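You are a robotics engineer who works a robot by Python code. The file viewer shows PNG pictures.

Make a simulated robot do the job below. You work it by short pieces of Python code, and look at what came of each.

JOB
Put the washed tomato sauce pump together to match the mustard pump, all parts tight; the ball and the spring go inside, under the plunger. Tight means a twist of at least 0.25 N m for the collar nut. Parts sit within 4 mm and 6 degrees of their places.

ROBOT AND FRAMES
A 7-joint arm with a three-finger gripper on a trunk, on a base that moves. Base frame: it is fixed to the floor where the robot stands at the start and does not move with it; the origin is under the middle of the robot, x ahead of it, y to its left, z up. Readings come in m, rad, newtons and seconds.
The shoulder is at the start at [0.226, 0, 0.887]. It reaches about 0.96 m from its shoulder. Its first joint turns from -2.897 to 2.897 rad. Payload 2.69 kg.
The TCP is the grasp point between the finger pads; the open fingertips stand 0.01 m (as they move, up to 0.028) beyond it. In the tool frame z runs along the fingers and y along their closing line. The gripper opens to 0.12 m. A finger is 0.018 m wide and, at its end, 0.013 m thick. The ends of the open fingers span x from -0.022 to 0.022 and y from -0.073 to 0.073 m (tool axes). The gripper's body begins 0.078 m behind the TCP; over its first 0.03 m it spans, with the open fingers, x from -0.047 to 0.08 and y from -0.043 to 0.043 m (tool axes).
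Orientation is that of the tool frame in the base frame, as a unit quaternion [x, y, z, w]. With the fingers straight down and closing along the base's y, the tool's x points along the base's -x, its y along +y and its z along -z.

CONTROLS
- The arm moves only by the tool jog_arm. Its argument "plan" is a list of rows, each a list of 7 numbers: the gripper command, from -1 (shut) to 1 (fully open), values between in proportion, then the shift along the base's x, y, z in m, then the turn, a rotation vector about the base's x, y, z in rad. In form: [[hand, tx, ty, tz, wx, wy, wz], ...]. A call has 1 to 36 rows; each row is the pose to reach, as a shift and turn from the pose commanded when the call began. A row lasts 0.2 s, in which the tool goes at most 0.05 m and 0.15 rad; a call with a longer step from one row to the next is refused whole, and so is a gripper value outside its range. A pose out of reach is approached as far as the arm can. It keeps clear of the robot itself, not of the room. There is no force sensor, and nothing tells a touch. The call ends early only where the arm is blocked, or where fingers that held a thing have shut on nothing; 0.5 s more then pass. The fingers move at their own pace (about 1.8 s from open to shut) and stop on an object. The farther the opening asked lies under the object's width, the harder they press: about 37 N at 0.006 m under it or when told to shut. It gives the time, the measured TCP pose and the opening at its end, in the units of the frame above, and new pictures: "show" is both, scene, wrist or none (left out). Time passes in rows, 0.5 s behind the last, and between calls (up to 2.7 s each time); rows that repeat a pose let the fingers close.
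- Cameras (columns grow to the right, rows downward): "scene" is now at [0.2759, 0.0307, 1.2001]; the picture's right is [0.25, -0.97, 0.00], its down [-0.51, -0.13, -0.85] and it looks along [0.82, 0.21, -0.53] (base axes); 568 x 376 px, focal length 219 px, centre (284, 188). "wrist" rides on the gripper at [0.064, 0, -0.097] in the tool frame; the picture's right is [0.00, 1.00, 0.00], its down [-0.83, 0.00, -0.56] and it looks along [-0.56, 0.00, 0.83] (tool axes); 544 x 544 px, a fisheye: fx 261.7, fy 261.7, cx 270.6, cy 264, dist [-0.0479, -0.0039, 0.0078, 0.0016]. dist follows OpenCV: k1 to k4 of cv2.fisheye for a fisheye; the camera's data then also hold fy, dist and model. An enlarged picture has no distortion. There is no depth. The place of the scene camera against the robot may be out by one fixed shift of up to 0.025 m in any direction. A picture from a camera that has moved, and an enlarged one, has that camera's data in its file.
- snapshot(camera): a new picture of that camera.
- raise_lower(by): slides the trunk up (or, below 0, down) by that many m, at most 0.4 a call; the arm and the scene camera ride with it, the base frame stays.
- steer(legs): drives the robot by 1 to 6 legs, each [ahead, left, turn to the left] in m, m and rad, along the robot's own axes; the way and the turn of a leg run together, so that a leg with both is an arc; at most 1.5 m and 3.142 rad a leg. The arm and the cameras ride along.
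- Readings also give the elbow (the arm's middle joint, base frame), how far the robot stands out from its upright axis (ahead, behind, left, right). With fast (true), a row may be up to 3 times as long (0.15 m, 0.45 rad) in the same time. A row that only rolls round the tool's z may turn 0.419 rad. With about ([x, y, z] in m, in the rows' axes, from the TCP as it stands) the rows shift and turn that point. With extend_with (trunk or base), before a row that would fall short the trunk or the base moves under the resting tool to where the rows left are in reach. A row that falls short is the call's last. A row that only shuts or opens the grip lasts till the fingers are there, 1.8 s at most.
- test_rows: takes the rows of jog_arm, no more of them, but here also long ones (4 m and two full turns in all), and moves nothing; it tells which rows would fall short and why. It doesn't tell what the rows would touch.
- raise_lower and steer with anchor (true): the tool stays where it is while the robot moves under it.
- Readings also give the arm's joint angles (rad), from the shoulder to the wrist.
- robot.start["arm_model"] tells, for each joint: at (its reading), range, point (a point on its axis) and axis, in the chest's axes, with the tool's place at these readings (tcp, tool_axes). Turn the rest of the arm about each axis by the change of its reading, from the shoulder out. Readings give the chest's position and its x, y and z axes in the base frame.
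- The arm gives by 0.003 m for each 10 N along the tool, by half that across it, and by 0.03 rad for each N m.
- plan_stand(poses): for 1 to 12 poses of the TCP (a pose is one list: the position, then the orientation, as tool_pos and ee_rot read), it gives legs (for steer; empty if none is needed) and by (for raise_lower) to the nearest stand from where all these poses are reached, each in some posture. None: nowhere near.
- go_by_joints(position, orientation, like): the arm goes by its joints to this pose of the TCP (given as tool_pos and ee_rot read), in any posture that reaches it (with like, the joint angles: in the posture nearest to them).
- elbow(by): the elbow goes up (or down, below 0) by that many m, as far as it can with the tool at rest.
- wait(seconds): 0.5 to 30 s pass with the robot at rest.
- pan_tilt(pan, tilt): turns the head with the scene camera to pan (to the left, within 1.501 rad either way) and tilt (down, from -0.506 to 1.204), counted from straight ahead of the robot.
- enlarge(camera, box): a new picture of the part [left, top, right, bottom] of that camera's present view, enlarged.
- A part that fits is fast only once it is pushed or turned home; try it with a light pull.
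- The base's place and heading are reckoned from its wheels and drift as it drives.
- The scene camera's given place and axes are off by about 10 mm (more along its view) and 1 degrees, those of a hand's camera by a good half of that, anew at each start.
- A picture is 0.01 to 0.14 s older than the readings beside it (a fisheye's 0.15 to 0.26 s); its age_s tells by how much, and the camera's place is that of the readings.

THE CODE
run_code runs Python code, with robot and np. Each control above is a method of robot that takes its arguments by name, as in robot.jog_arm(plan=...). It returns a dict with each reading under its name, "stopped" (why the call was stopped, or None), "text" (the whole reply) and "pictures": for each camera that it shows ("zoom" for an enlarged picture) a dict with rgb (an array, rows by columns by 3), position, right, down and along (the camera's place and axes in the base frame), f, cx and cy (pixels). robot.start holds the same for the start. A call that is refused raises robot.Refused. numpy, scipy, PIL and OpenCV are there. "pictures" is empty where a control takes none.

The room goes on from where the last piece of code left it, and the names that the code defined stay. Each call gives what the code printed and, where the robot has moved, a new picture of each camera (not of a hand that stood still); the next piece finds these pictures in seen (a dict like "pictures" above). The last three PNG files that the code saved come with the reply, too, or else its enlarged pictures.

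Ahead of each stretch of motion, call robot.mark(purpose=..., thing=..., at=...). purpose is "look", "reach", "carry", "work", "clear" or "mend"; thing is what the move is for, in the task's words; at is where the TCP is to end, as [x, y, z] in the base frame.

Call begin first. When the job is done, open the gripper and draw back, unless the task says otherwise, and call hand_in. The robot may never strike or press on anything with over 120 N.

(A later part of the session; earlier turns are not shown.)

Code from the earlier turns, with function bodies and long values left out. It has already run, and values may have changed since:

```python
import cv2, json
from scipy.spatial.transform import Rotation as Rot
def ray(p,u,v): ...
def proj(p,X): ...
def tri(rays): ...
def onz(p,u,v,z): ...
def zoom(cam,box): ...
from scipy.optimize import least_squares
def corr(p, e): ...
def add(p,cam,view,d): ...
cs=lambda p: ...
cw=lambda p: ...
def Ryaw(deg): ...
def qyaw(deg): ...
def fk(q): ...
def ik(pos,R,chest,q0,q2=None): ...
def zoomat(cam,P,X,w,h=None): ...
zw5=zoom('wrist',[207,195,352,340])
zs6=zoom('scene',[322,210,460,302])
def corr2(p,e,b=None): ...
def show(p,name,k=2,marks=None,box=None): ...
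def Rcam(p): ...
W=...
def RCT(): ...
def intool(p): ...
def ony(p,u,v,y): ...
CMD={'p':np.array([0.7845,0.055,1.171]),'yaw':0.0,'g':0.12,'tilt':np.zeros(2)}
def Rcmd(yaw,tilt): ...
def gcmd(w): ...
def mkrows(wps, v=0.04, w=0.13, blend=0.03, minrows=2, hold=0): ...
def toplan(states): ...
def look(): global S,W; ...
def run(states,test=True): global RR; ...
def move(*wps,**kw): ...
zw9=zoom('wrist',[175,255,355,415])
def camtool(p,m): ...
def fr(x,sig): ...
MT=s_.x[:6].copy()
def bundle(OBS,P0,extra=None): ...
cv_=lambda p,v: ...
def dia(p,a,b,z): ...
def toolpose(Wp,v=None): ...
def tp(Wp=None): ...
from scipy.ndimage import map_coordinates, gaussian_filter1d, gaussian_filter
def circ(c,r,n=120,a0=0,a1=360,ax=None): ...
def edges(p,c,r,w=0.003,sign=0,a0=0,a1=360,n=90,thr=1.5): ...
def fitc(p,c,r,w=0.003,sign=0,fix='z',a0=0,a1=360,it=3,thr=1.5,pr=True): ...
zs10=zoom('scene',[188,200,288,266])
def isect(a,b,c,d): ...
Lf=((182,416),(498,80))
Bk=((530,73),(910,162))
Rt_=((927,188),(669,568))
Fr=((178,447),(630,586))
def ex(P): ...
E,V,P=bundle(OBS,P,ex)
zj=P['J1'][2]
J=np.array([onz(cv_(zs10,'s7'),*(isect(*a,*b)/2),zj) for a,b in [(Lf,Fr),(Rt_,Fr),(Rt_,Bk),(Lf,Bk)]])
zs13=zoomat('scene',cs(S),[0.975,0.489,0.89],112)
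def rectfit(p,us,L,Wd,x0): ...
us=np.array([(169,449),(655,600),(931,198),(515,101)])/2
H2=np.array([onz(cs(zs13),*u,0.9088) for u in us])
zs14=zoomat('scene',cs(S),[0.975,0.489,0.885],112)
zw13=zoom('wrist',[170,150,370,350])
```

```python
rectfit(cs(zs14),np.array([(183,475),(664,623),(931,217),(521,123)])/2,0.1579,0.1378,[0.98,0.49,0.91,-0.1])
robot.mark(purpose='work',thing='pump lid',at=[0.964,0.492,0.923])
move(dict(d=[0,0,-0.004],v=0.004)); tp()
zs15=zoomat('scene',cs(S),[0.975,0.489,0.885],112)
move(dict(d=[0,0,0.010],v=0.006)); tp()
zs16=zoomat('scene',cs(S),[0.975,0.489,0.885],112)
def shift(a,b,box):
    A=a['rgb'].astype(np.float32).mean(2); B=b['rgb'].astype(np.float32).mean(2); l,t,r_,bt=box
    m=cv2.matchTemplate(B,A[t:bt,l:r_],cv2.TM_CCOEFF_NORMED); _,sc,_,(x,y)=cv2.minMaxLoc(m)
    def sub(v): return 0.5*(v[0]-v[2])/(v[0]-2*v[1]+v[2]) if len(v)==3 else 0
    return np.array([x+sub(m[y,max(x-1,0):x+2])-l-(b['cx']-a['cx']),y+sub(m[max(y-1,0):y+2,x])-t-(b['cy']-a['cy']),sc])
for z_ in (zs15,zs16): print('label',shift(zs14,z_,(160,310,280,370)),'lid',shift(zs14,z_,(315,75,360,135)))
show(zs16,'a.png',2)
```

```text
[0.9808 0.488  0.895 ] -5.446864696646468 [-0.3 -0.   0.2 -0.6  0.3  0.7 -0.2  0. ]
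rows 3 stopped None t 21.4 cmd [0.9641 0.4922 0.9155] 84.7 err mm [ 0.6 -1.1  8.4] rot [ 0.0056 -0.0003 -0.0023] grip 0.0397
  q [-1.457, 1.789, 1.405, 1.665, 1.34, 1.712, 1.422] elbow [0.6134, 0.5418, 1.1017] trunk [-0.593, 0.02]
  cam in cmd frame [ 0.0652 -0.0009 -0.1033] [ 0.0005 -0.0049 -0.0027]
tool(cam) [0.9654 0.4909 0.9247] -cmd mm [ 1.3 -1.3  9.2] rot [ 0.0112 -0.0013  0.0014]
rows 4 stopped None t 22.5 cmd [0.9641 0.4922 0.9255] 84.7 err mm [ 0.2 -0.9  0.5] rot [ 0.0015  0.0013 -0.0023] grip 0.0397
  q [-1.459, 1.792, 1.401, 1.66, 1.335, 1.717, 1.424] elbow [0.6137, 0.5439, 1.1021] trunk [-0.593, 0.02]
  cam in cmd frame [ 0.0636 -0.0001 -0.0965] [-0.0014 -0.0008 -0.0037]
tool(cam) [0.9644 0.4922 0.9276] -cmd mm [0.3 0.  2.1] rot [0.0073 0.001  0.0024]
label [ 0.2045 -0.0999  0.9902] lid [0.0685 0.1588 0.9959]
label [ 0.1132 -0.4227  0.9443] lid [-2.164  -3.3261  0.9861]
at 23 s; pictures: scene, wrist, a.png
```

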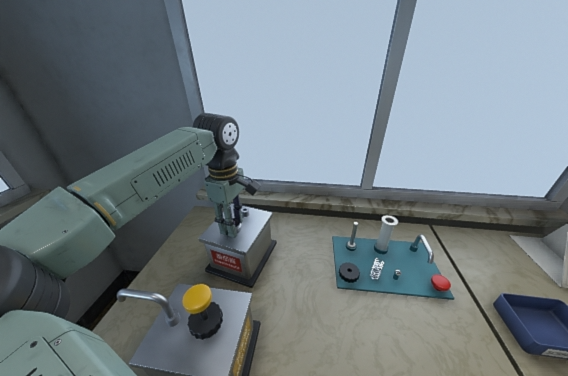

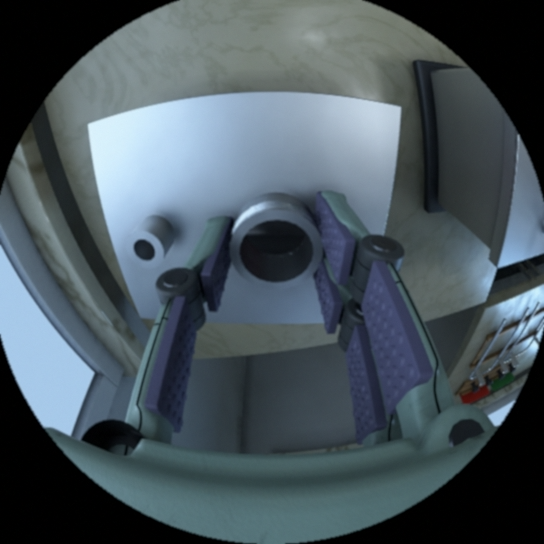

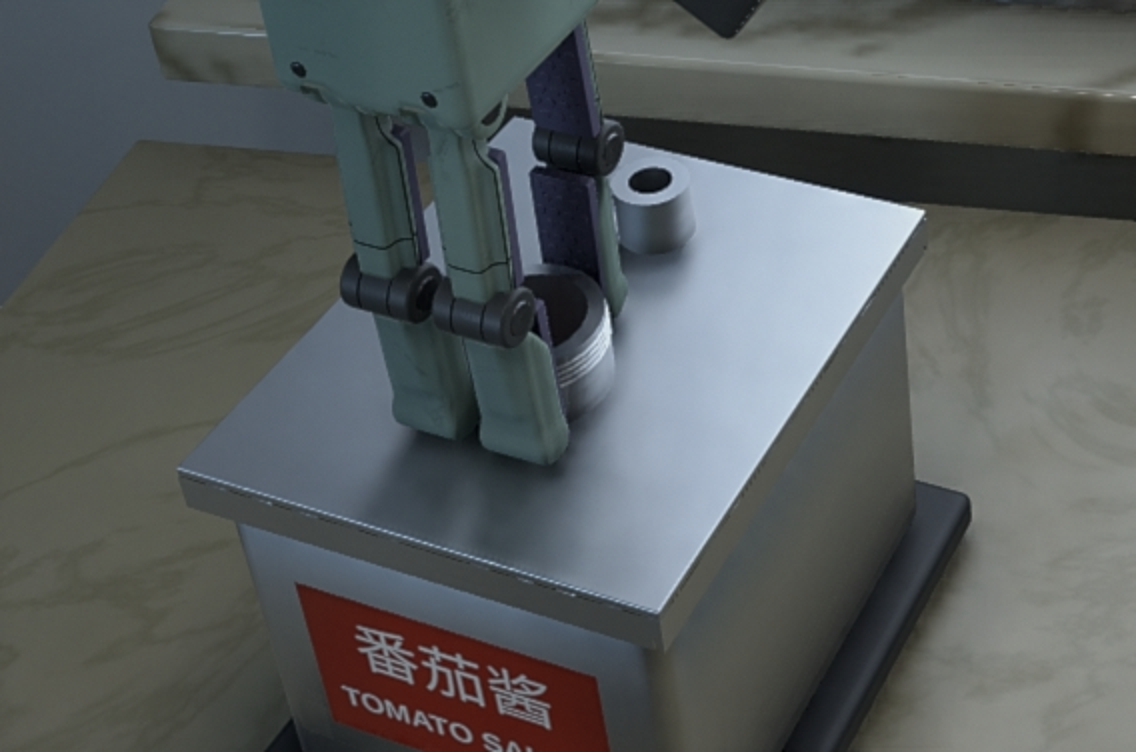

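```python
robot.mark(purpose='carry',thing='pump lid',at=[0.9645,0.4922,0.922])
st=mkrows([dict(d=[0.0003,0,-0.004],v=0.004)]); op=st[-1].copy(); op[6]=0.058
run(st)
robot.mark(purpose='clear',thing='pump lid',at=[0.9645,0.4922,0.98])
run(np.array([op])); tp()
W9=W; zw20=zoom('wrist',[170,150,370,350]); cB,_,_=fitc(cw(zw20),[0.9645,0.4915,0.915],0.016,0.004,1,fix='r')
robot.mark(purpose='reach',thing='pump cylinder',at=[1.114,0.084,0.908])
move(dict(d=[0,0,0.06],v=0.03),dict(p=[1.105,0.11,0.975]),dict(p=[1.1142,0.0842,0.93],v=0.03)); tp()
W10=W; S10=S
zw21=zoom('wrist',[190,140,360,310]); c,r,U=fitc(cw(zw21),P['cyl'],0.0122,0.004,1); fitc(cw(zw21),c,0.0207,0.002,-1)
zs17=zoomat('scene',cs(S),[0.975,0.489,0.885],112)
```

```text
rows 3 stopped None t 23.3 cmd [0.9644 0.4922 0.9215] 84.7 err mm [-0.1 -0.7  2.3] rot [ 0.0042 -0.0016 -0.0023] grip 0.0397
  q [-1.459, 1.789, 1.405, 1.663, 1.339, 1.714, 1.422] elbow [0.613, 0.5421, 1.1015] trunk [-0.593, 0.02]
  cam in cmd frame [ 0.0644 -0.0017 -0.0978] [ 0.0008 -0.0009 -0.0024]
rows 1 stopped None t 24.1 cmd [0.9644 0.4922 0.9215] 84.7 err mm [ 0.5 -0.5 -0.1] rot [ 0.0042 -0.0016 -0.0023] grip 0.0579
  q [-1.459, 1.789, 1.405, 1.663, 1.339, 1.712, 1.422] elbow [0.6126, 0.5422, 1.1013] trunk [-0.593, 0.02]
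  cam in cmd frame [ 0.0646 -0.0006 -0.0956] [-0.0017 -0.0007 -0.0023]
tool(cam) [0.9652 0.4911 0.9227] -cmd mm [ 0.8 -1.1  1.2] rot [0.0072 0.0012 0.001 ]
circle [0.9644 0.4918 0.9144] dia 32.00 n 90 mad 0.036
rows 16 stopped None t 27.8 cmd [1.1142 0.0842 0.93  ] 84.7 err mm [-0.6 -2.   1. ] rot [ 0.0043  0.0012 -0.0023] grip 0.0579
  q [-0.496, 1.88, 1.557, 1.335, 1.274, 1.658, 0.808] elbow [0.857, 0.3319, 1.1273] trunk [-0.593, 0.02]
  cam in cmd frame [ 0.0663 -0.0011 -0.0963] [-0.0018 -0.0024 -0.0031]
tool(cam) [1.1153 0.0816 0.932 ] -cmd mm [ 1.1 -2.6  2. ] rot [0.0089 0.0012 0.0018]
circle [1.1148 0.0834 0.8877] dia 24.47 n 90 mad 0.026
circle [1.1148 0.0834 0.8877] dia 40.75 n 90 mad 0.035
at 28 s; pictures: scene, wrist, 126_zoom.png, 131_zoom.png, 132_zoom.png
```

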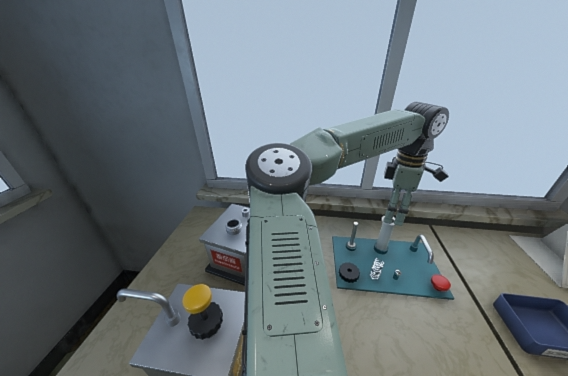

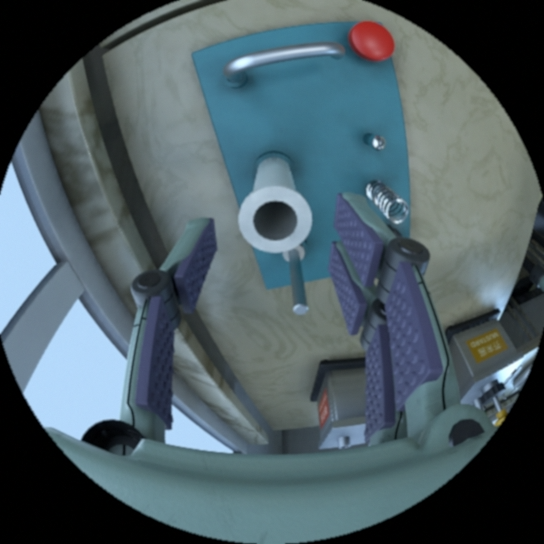

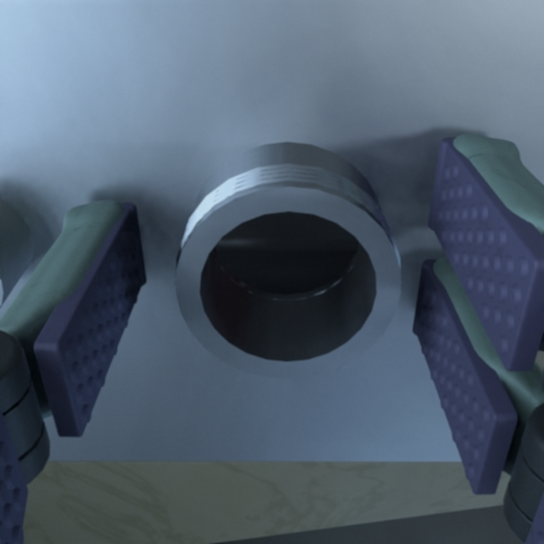

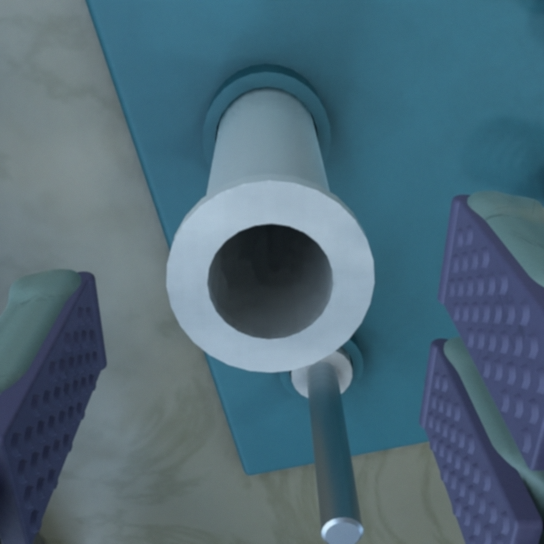

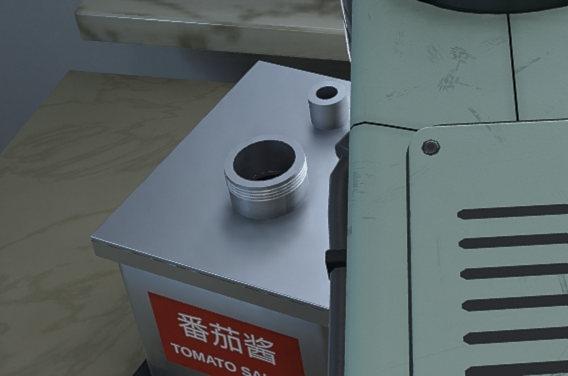

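```python
zw22=zoom('wrist',[215,15,400,110]); zw23=zoom('wrist',[335,120,435,230]); zw24=zoom('wrist',[250,235,340,325])
print(fitc(cv_(zw9,'w4'),P['cyl'],0.0204,0.002,-1,a0=-90,a1=90)[0],fitc(cv_(zw9,'w4'),P['cyl'],0.0122,0.002,1)[0],fitc(cv_(zw5,'w3'),P['cyl'],0.0204,0.002,-1)[0],fitc(cv_(zs6,'s3'),P['cyl'],0.0122,0.002,1)[0])
show(zw22,'a.png',2);show(zw23,'b.png',2);show(zw24,'c.png',1)
```

```text
circle [1.1146 0.0843 0.8877] dia 41.14 n 90 mad 0.074
circle [1.1143 0.0843 0.8877] dia 24.24 n 90 mad 0.061
circle [1.115  0.0845 0.8877] dia 41.44 n 90 mad 0.026
circle [1.114  0.0841 0.8877] dia 24.28 n 90 mad 0.076
[1.1146 0.0843 0.8877] [1.1143 0.0843 0.8877] [1.115  0.0845 0.8877] [1.114  0.0841 0.8877]
at 28 s; pictures: a.png, b.png, c.png
```

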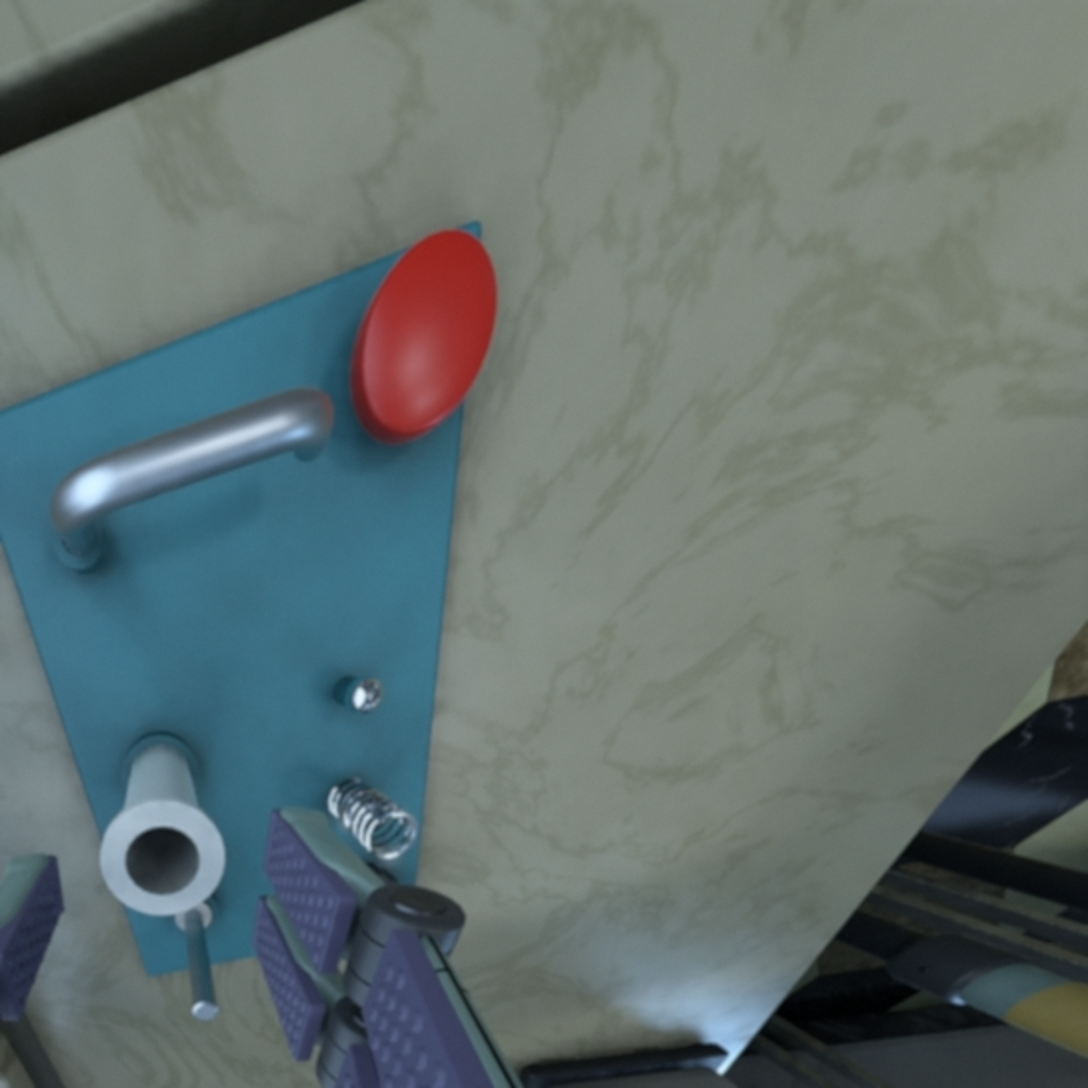

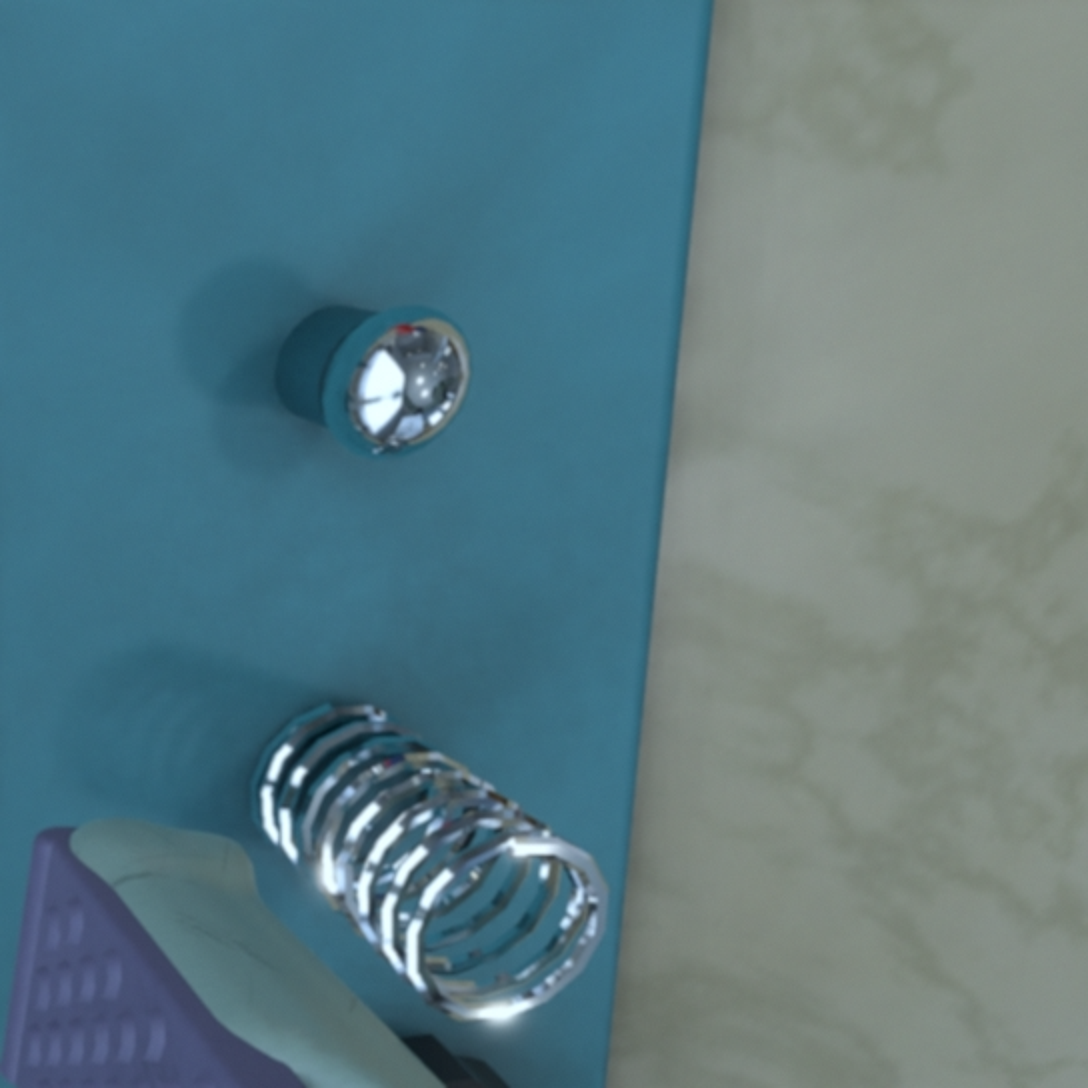

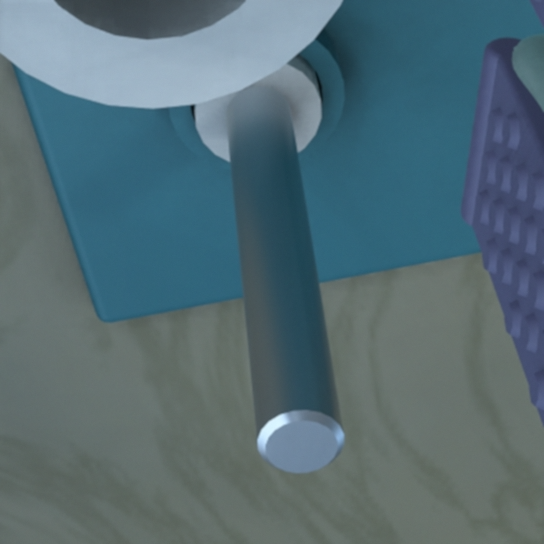

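```python
add(zw21,'w','w10',{'cyl':proj(cw(zw21),[1.1148,0.0834,0.8877])})
add(zw23,'w','w10',{'ball':(199.5,191)}); add(zw24,'w','w10',{'plg':(301,445),'mBL':(102,323)}); add(zw22,'w','w10',{'mFR':(240.5,110)})
cT,_,_=fitc(camtool(zw21,MT),[0,0,0.045],0.0205,0.003,-1,fix='r')
def intended(cT,goal):
    return Rcmd(CMD['yaw'],CMD['tilt'])@(np.array(cT)-np.array(goal))
def grasp(d,g=0.0,v=0.02):
    st=mkrows([dict(d=d,v=v)]); cl=st[-1].copy(); cl[6]=g
    return run(np.vstack([st,st[-1],cl]))
d=intended(cT,[-0.0008,0.0008,0.020]); print(d)
robot.mark(purpose='reach',thing='pump cylinder',at=list(CMD['p']+d))
grasp(d); tp()
zw25=zoom('wrist',[190,140,360,310]); cT,_,_=fitc(camtool(zw25,MT),[0,0,0.020],0.01225,0.003,1,fix='r')
zs18=zoomat('scene',cs(S),[1.114,0.084,0.85],105)
```

```text
circle [-0.0019  0.0006  0.0454] dia 41.00 n 90 mad 0.034
[ 0.0003  0.0011 -0.0254]
rows 5 stopped None t 30.0 cmd [1.1145 0.0853 0.9046] 84.7 err mm [ 1.  -0.6  1.2] rot [ 0.0042 -0.0016 -0.0023] grip 0.0397
  q [-0.51, 1.848, 1.58, 1.368, 1.299, 1.62, 0.798] elbow [0.8566, 0.3352, 1.1141] trunk [-0.593, 0.02]
  cam in cmd frame [ 0.0639 -0.0007 -0.0952] [ 0.0004 -0.0005 -0.0031]
tool(cam) [1.1156 0.0849 0.9054] -cmd mm [ 1.1 -0.4  0.8] rot [ 0.0068 -0.0008  0.0018]
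circle [ 0.0007 -0.      0.0186] dia 24.50 n 90 mad 0.030
at 30 s; pictures: scene, wrist, 141_zoom.png, 142_zoom.png
```

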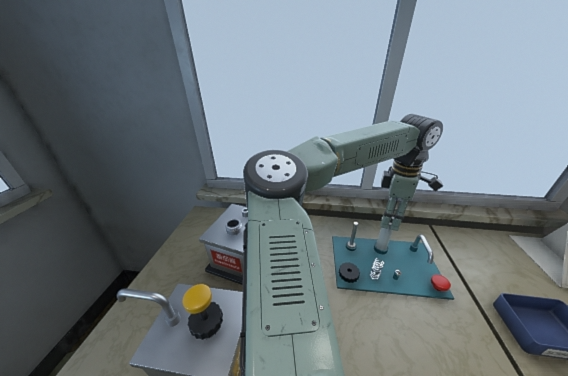

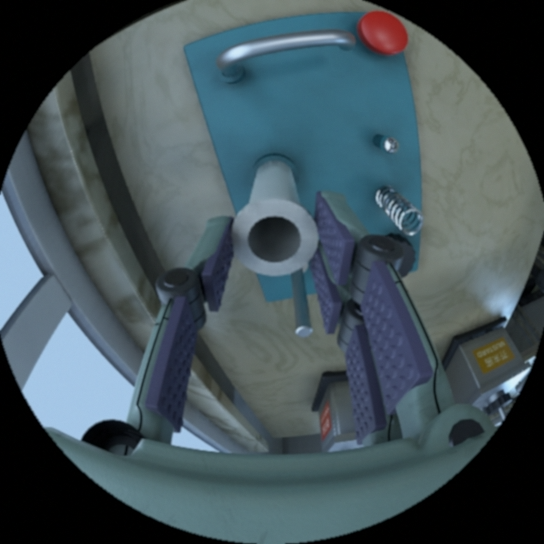

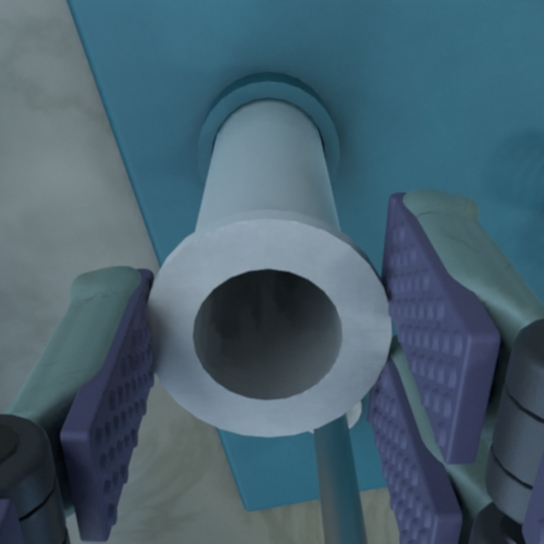

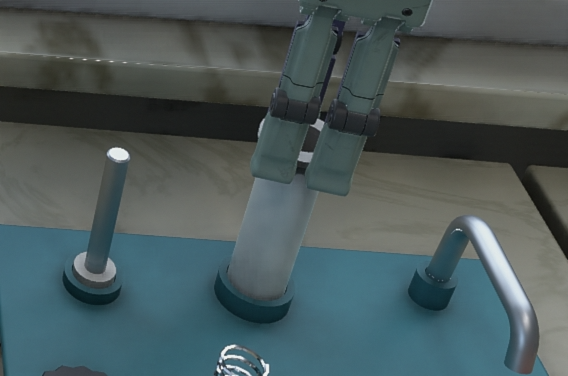

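```python
W11=W; zw26=zoom('wrist',[210,25,300,95]); zw27=zoom('wrist',[290,22,370,70])
robot.mark(purpose='carry',thing='pump cylinder',at=[0.964,0.492,0.938])
move(dict(d=[0,0,0.03],v=0.02),dict(p=[1.105,0.088,1.02]),dict(p=[1.07,0.18,1.068]),dict(p=[0.9638,0.4925,1.072])); tp()
W12=W;S12=S
zw28=zoom('wrist',[225,135,325,235]); zs19=zoomat('scene',cs(S),[0.964,0.492,0.945],95)
show(zw28,'a.png');show(zs19,'b.png')
```

```text
rows 17 stopped None t 33.8 cmd [0.9638 0.4925 1.072 ] 84.7 err mm [-1.2 -2.2  0.8] rot [ 0.0042 -0.0016 -0.0037] grip 0.0397
  q [-1.377, 1.946, 1.21, 1.414, 1.23, 1.963, 1.489] elbow [0.632, 0.5143, 1.1619] trunk [-0.593, 0.02]
  cam in cmd frame [ 0.0639  0.0007 -0.0959] [-0.0002 -0.0003 -0.0031]
tool(cam) [0.9634 0.4921 1.0735] -cmd mm [-0.4 -0.4  1.5] rot [ 0.0066 -0.0002  0.0018]
at 34 s; pictures: scene, wrist, a.png, b.png
```

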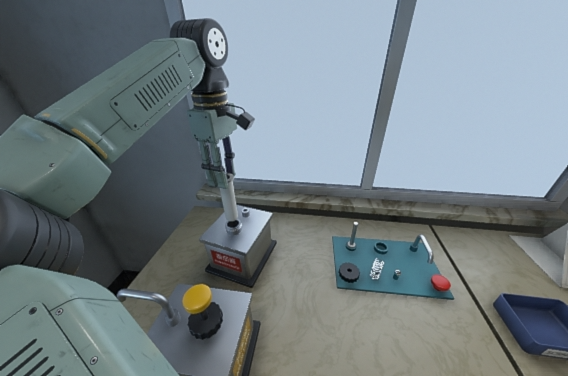

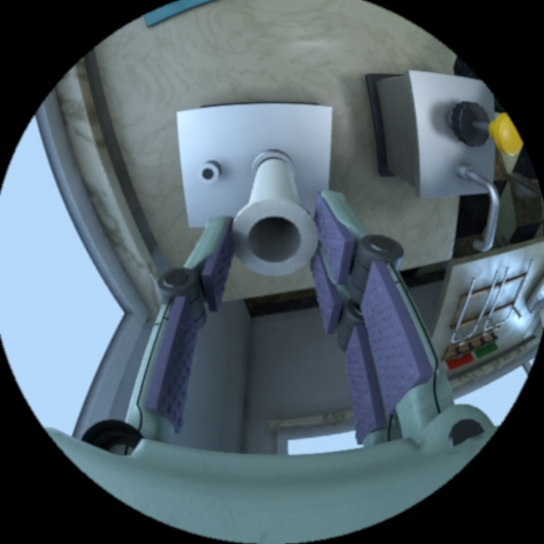

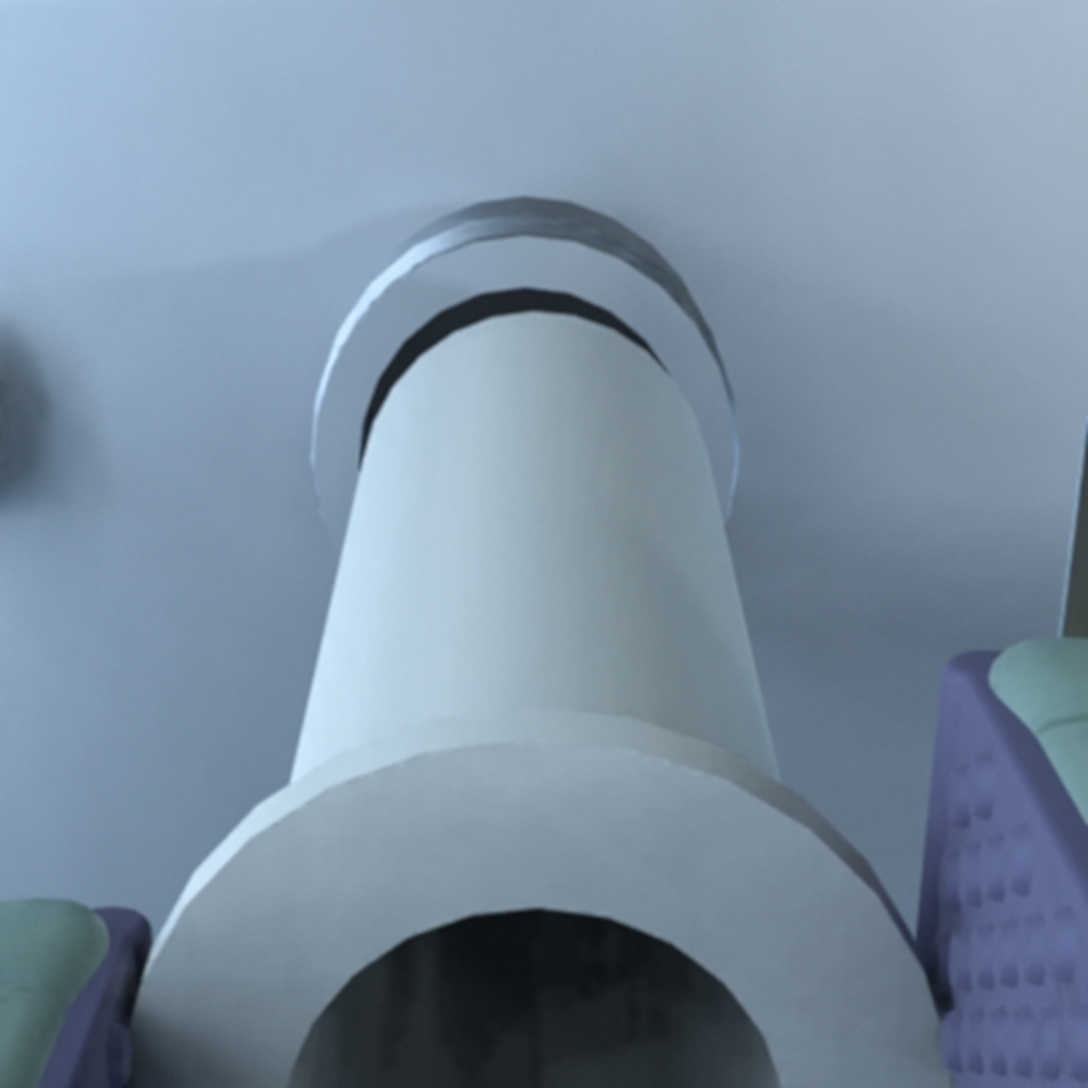

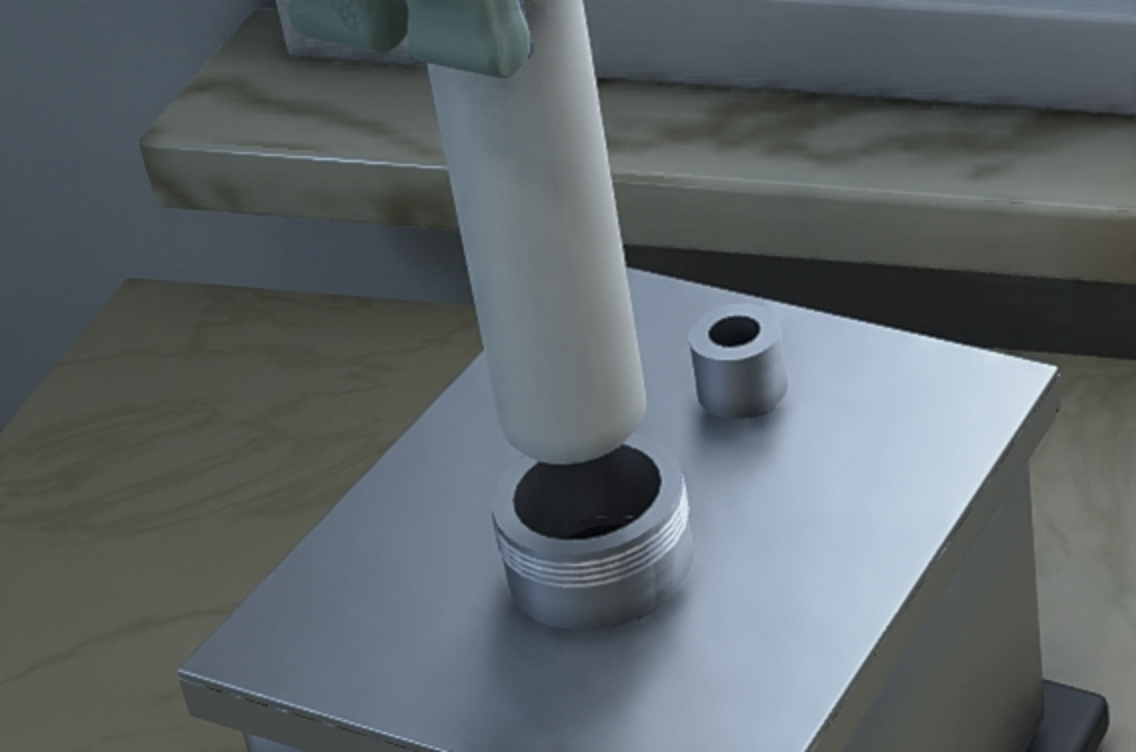

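```python
def sil(p,A,B,r,w=0.003,n=30,sign=0,thr=0.8):
    g=gaussian_filter(p['rgb'].astype(float),(0.8,0.8,0)); A=np.array(A,float);B=np.array(B,float); o=np.array(p['position'])
    nrm=np.cross(B-A,A-o); nrm/=np.linalg.norm(nrm); Ns=[];UU=[]
    for sd in (1,-1):
        pts=[]
        for t in np.linspace(0,1,n):
            X=A+(B-A)*t; u0=proj(p,X+sd*nrm*(r-w)); u1=proj(p,X+sd*nrm*(r+w)); m=max(8,int(np.linalg.norm(u1-u0)*4)); U=u0+np.outer(np.linspace(0,1,m),u1-u0)
            if U.min()<1 or U[:,0].max()>g.shape[1]-2 or U[:,1].max()>g.shape[0]-2: continue
            v=np.stack([map_coordinates(g[...,k],[U[:,1]-0.5,U[:,0]-0.5],order=1) for k in range(3)],1)
            dv=gaussian_filter1d(v,3,axis=0,order=1)*4; sc=np.linalg.norm(dv,axis=1)/1.7 if sign==0 else sign*dv.mean(1); i=int(np.argmax(sc))
            if sc[i]>thr and 0<i<m-1: pts.append(U[i])
        pts=np.array(pts,np.float32); best=None
        for i in range(len(pts)):
            for j in range(i+3,len(pts)):
                d=pts[j]-pts[i]; d=d/np.linalg.norm(d); e=np.abs((pts-pts[i])@[d[1],-d[0]])<0.8
                if best is None or e.sum()>best.sum(): best=e
        pts=pts[best]; UU.append(pts); D=np.array([ray(p,*u)[1] for u in pts]); N=np.linalg.svd(D)[2][-1]; Ns.append(N*np.sign(N@nrm))
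    N=Ns[0]+Ns[1]; N/=np.linalg.norm(N)
    return dict(o=o,N=N,Ns=Ns,U=np.vstack(UU),n=[len(u) for u in UU])
def axis_at(sa,sb,z):
    M=np.array([sa['N'][:2],sb['N'][:2]]); b=np.array([sa['N']@sa['o']-sa['N'][2]*z,sb['N']@sb['o']-sb['N'][2]*z]); return np.r_[np.linalg.solve(M,b),z]
def radius(sa,X): return (abs(sa['Ns'][0]@(X-sa['o']))+abs(sa['Ns'][1]@(X-sa['o'])))/2
def shifted(p,d): q=dict(p); q['position']=np.array(p['position'])+d; return q
a=cw(zw28); b=cs(zs19)
cW,_,_=fitc(a,[0.9644,0.4918,0.915],0.016,0.0015,1,fix='zr',a0=-140,a1=-5)
cS,_,_=fitc(b,[0.9644,0.4918,0.915],0.016,0.003,1,fix='zr',a0=120,a1=370)
b=shifted(b,cW-cS)
sa=sil(a,[0.9634,0.4921,0.945],[0.9634,0.4921,1.0],0.015); sb=sil(b,[0.9634,0.4921,0.94],[0.9634,0.4921,1.03],0.015); print(sa['n'],sb['n'])
for z in (0.935,0.99,1.055): X=axis_at(sa,sb,z); print(X,(X-cW)*1000,radius(sa,X),radius(sb,X))
print(fitc(a,[0.9634,0.4921,1.055],0.01225,0.002,1,fix='zr',a0=-150,a1=-30)[0])
for z in (0.934,0.937): fitc(a,[0.9634,0.4921,z],0.015,0.0012,-1,fix='zr',a0=-130,a1=-20)
X=axis_at(sa,sb,0.936)
show(zs19,'b.png',2,[(sb['U'],'red'),(proj(b,circ(X,0.015)),'yellow')]); show(zw28,'a.png',1.5,[(sa['U'],'red'),(proj(a,circ(X,0.015)),'yellow')])
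zw29=zoom('wrist',[400,60,530,260]); show(zw29,'c.png',2)
```

```text
circle [0.9636 0.4944 0.915 ] dia 32.00 n 47 mad 0.056
circle [0.9635 0.4922 0.915 ] dia 32.00 n 90 mad 0.061
[30, 30] [30, 29]
[0.9628 0.4937 0.935 ] [-0.7738 -0.7102 20.    ] 0.01599099417111419 0.015623772027595484
[0.9632 0.4938 0.99  ] [-0.4072 -0.6186 75.    ] 0.016029446486098303 0.015676761269277056
[0.9636 0.4939 1.055 ] [  0.026   -0.5104 140.    ] 0.016074890131079565 0.015739384918537092
circle [0.9635 0.4915 1.055 ] dia 24.50 n 90 mad 0.025
[0.9635 0.4915 1.055 ]
circle [0.963  0.4922 0.934 ] dia 30.00 n 90 mad 0.099
circle [0.9629 0.4917 0.937 ] dia 30.00 n 90 mad 0.069
at 34 s; pictures: b.png, a.png, c.png
```

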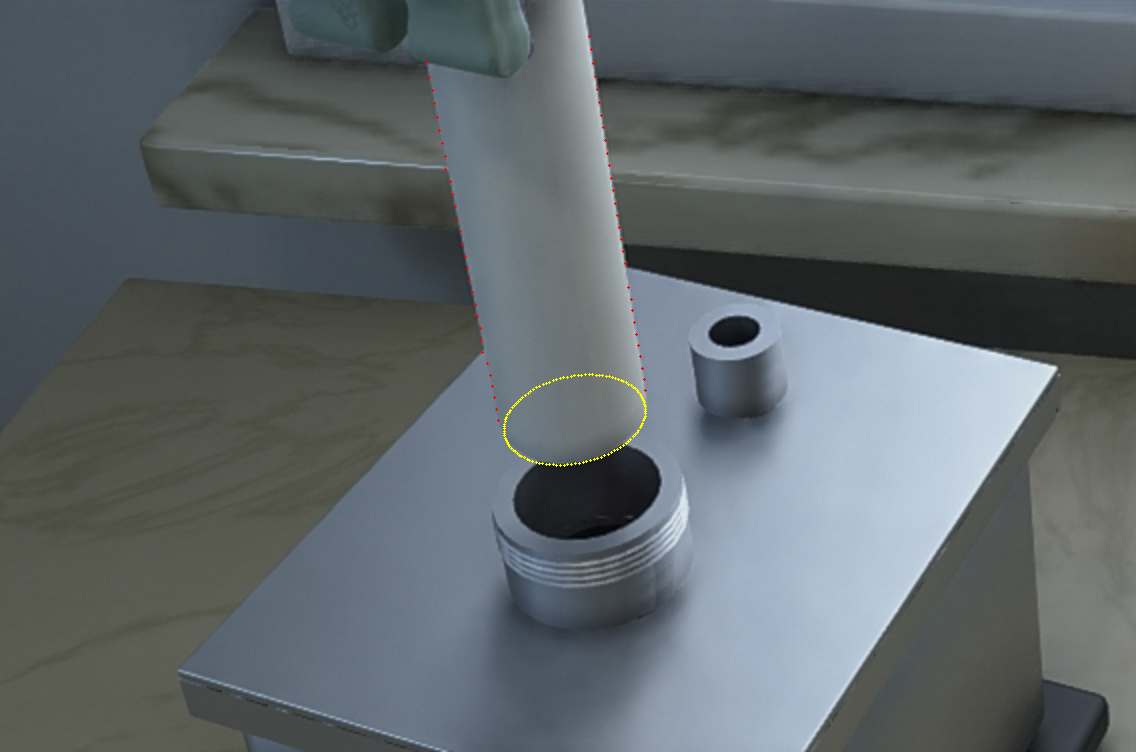

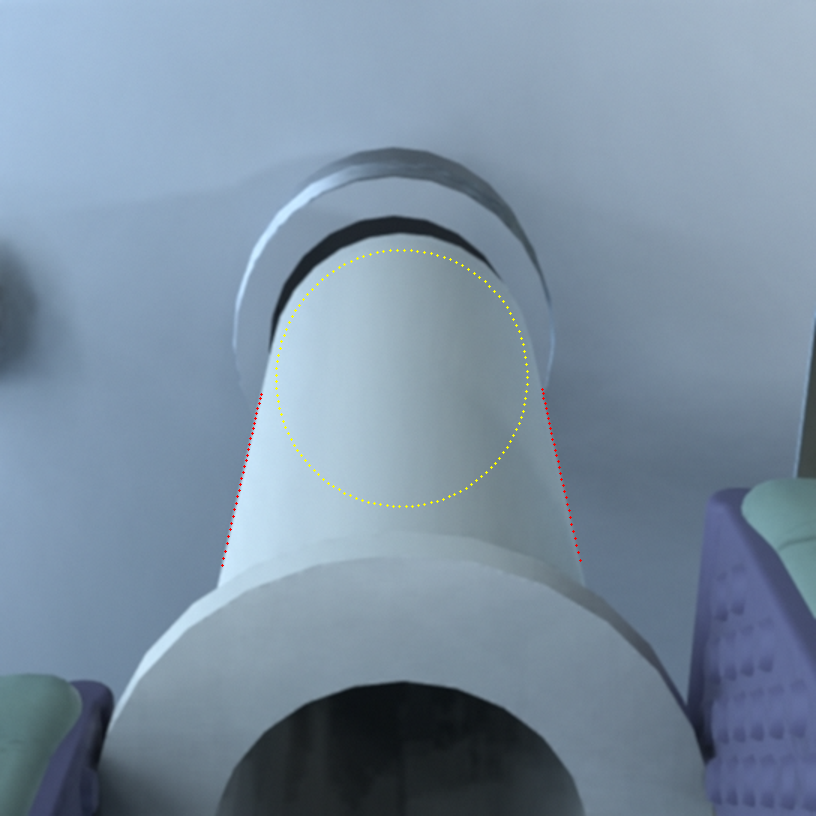

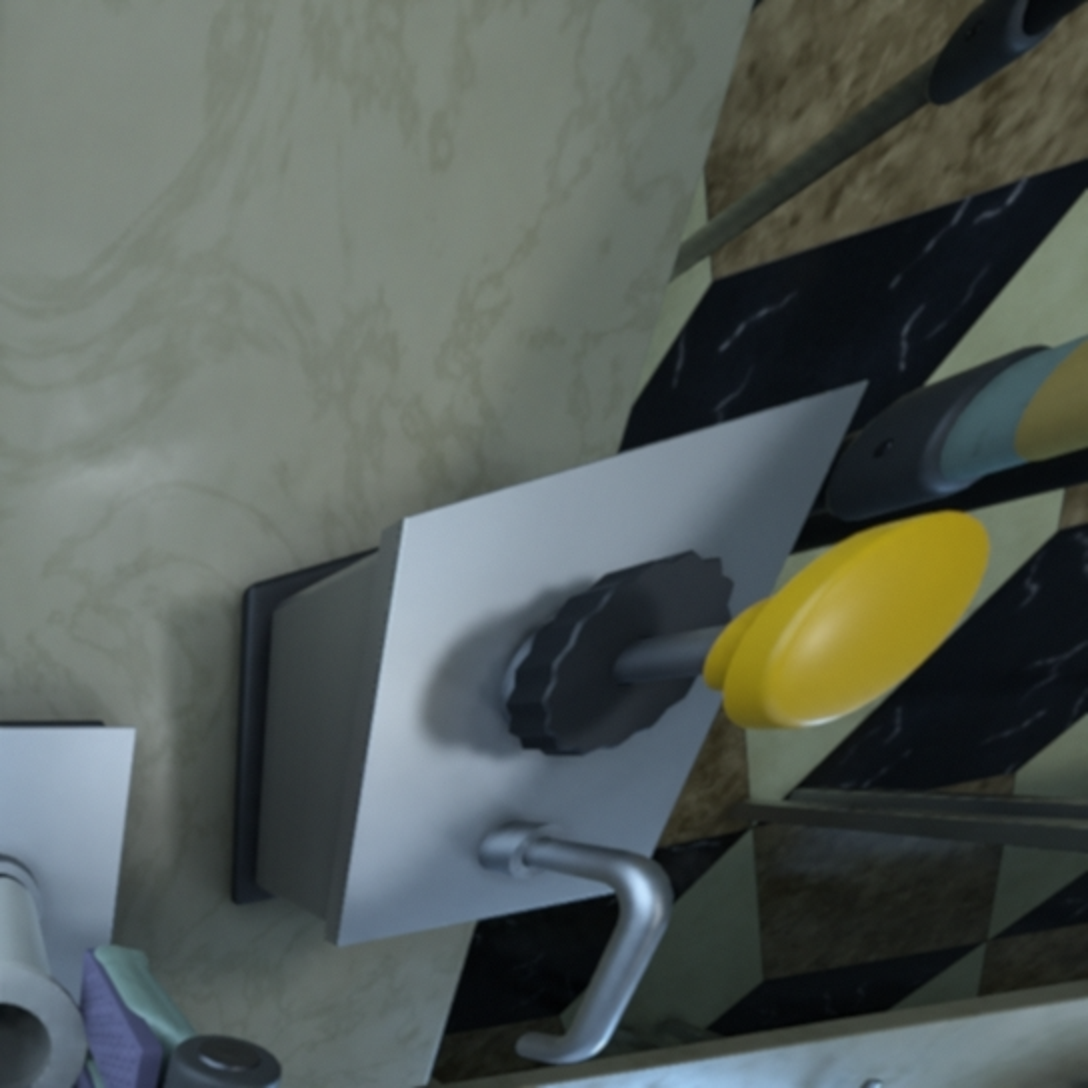

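```python
zw28b=zoom('wrist',[225,135,325,235]); zs19b=zoomat('scene',cs(S),[0.964,0.492,0.945],95)
print(zw28['position'],zw28b['position'],zw28['along'],zw28b['along'],zw28['age_s'],zw28b['age_s'])
print(shift(zw28,zw28b,(150,90,380,140)),shift(zs19,zs19b,(220,100,340,215)))
print(robot.snapshot(camera='wrist')['text'])
show(zw28b,'a.png',2)
```

```text
[0.9572 0.4289 1.1679] [0.9572 0.4289 1.1679] [ 0.0496  0.5557 -0.8298] [ 0.0496  0.5557 -0.8298] 0.187 0.187
[-0.0019 -0.0034  0.9994] [-0.0018 -0.0012  0.9994]
taken
at 34 s; pictures: a.png
```

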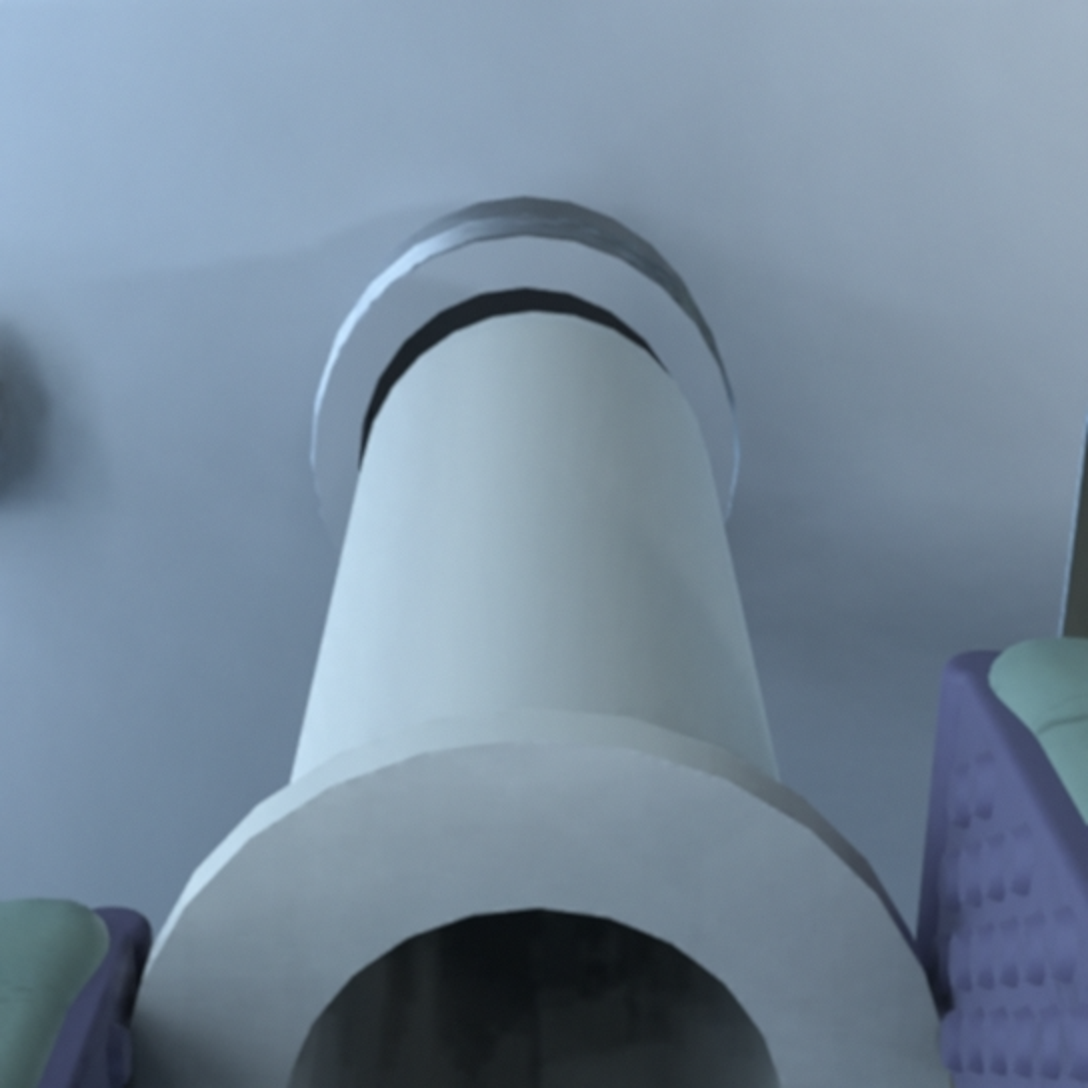

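```python
r=robot.wait(seconds=0.5); print(r['t'],r['tool_pos'],r['ee_rot']); look(); tp()
zw28b=zoom('wrist',[225,135,325,235]); zs19b=zoomat('scene',cs(S),[0.964,0.492,0.945],95)
print(zw28['position'],zw28b['position'],zw28['along'],zw28b['along'],zw28['age_s'],zw28b['age_s'])
print(shift(zw28,zw28b,(150,90,380,140)),shift(zs19,zs19b,(220,100,340,215)))
```

```text
34.3 [0.9627, 0.4901, 1.0727] [-0.673, 0.74, 0.001, 0.002]
tool(cam) [0.9636 0.4919 1.0735] -cmd mm [-0.2 -0.6  1.5] rot [0.0074 0.0002 0.0024]
[0.9572 0.4289 1.1679] [0.9574 0.4286 1.1678] [ 0.0496  0.5557 -0.8298] [ 0.049   0.5564 -0.8294] 0.187 0.162
[ -5.812  -11.8975   0.9961] [-0.5291 -0.3404  0.9896]
at 34 s; pictures: scene, wrist, 160_zoom.png, 161_zoom.png
```

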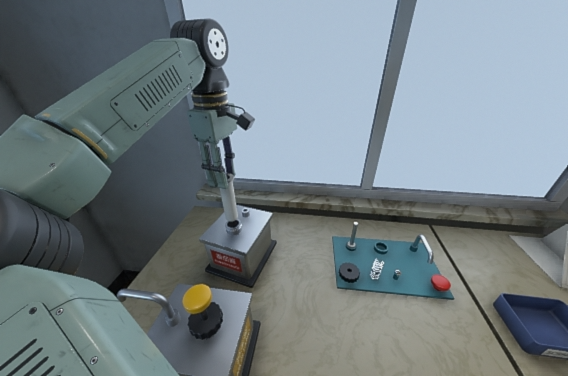

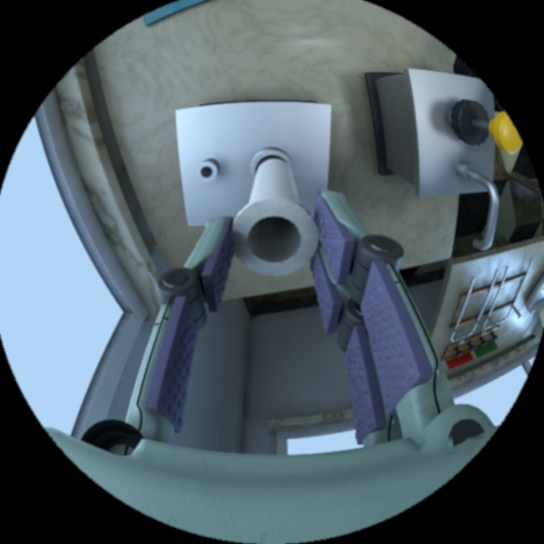

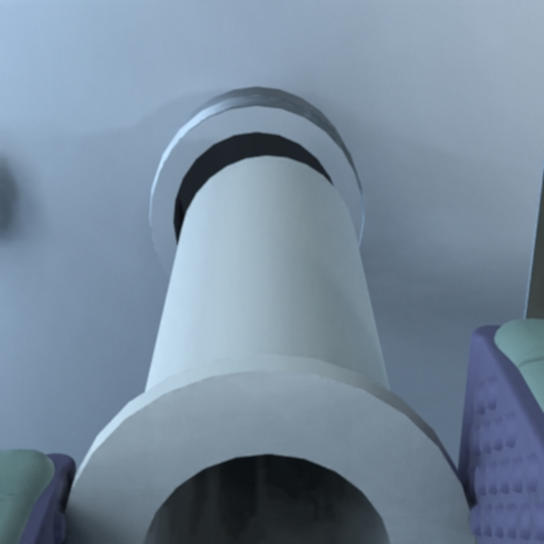

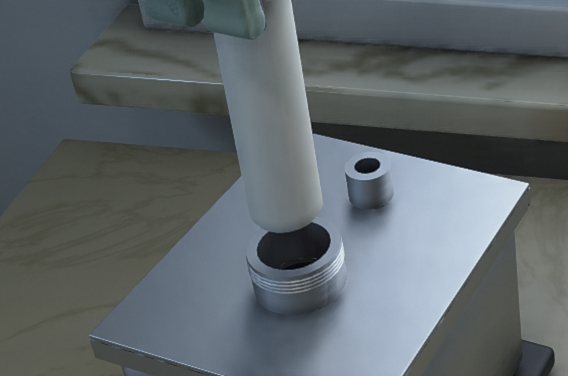

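```python
W12=W
a=cw(zw28b); b=cs(zs19b)
cW,_,_=fitc(a,[0.9644,0.4918,0.915],0.016,0.0015,1,fix='zr',a0=-140,a1=-5)
cS,_,_=fitc(b,[0.9644,0.4918,0.915],0.016,0.003,1,fix='zr',a0=120,a1=370)
b=shifted(b,cW-cS)
sa=sil(a,[0.9634,0.4921,0.945],[0.9634,0.4921,1.0],0.015); sb=sil(b,[0.9634,0.4921,0.94],[0.9634,0.4921,1.03],0.015); print(sa['n'],sb['n'])
for z in (0.935,0.99,1.055): X=axis_at(sa,sb,z); print(X,(X-cW)*1000,radius(sa,X),radius(sb,X))
fitc(a,[0.9634,0.4921,0.938],0.0156,0.0012,-1,fix='zr',a0=-130,a1=-20)
zw29=zoom('wrist',[400,60,530,260]); zw30=zoom('wrist',[170,90,340,235]); zw31=zoom('wrist',[440,85,530,165]); zw32=zoom('wrist',[430,155,520,260])
show(zw29,'a.png',2);show(zw30,'b.png',1);show(zw32,'c.png',1)
```

```text
circle [0.9649 0.4927 0.915 ] dia 32.00 n 90 mad 0.027
circle [0.9635 0.4923 0.915 ] dia 32.00 n 90 mad 0.064
[30, 30] [29, 30]
[0.9627 0.4914 0.935 ] [-2.1328 -1.261  20.    ] 0.015438593704221704 0.015482773978874584
[0.9631 0.4915 0.99  ] [-1.761  -1.2242 75.    ] 0.01547350372585971 0.015603047835050676
[0.9635 0.4915 1.055 ] [ -1.3216  -1.1808 140.    ] 0.01551476102415915 0.01574518966507696
circle [0.9628 0.492  0.938 ] dia 31.20 n 90 mad 0.024
at 34 s; pictures: a.png, b.png, c.png
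```

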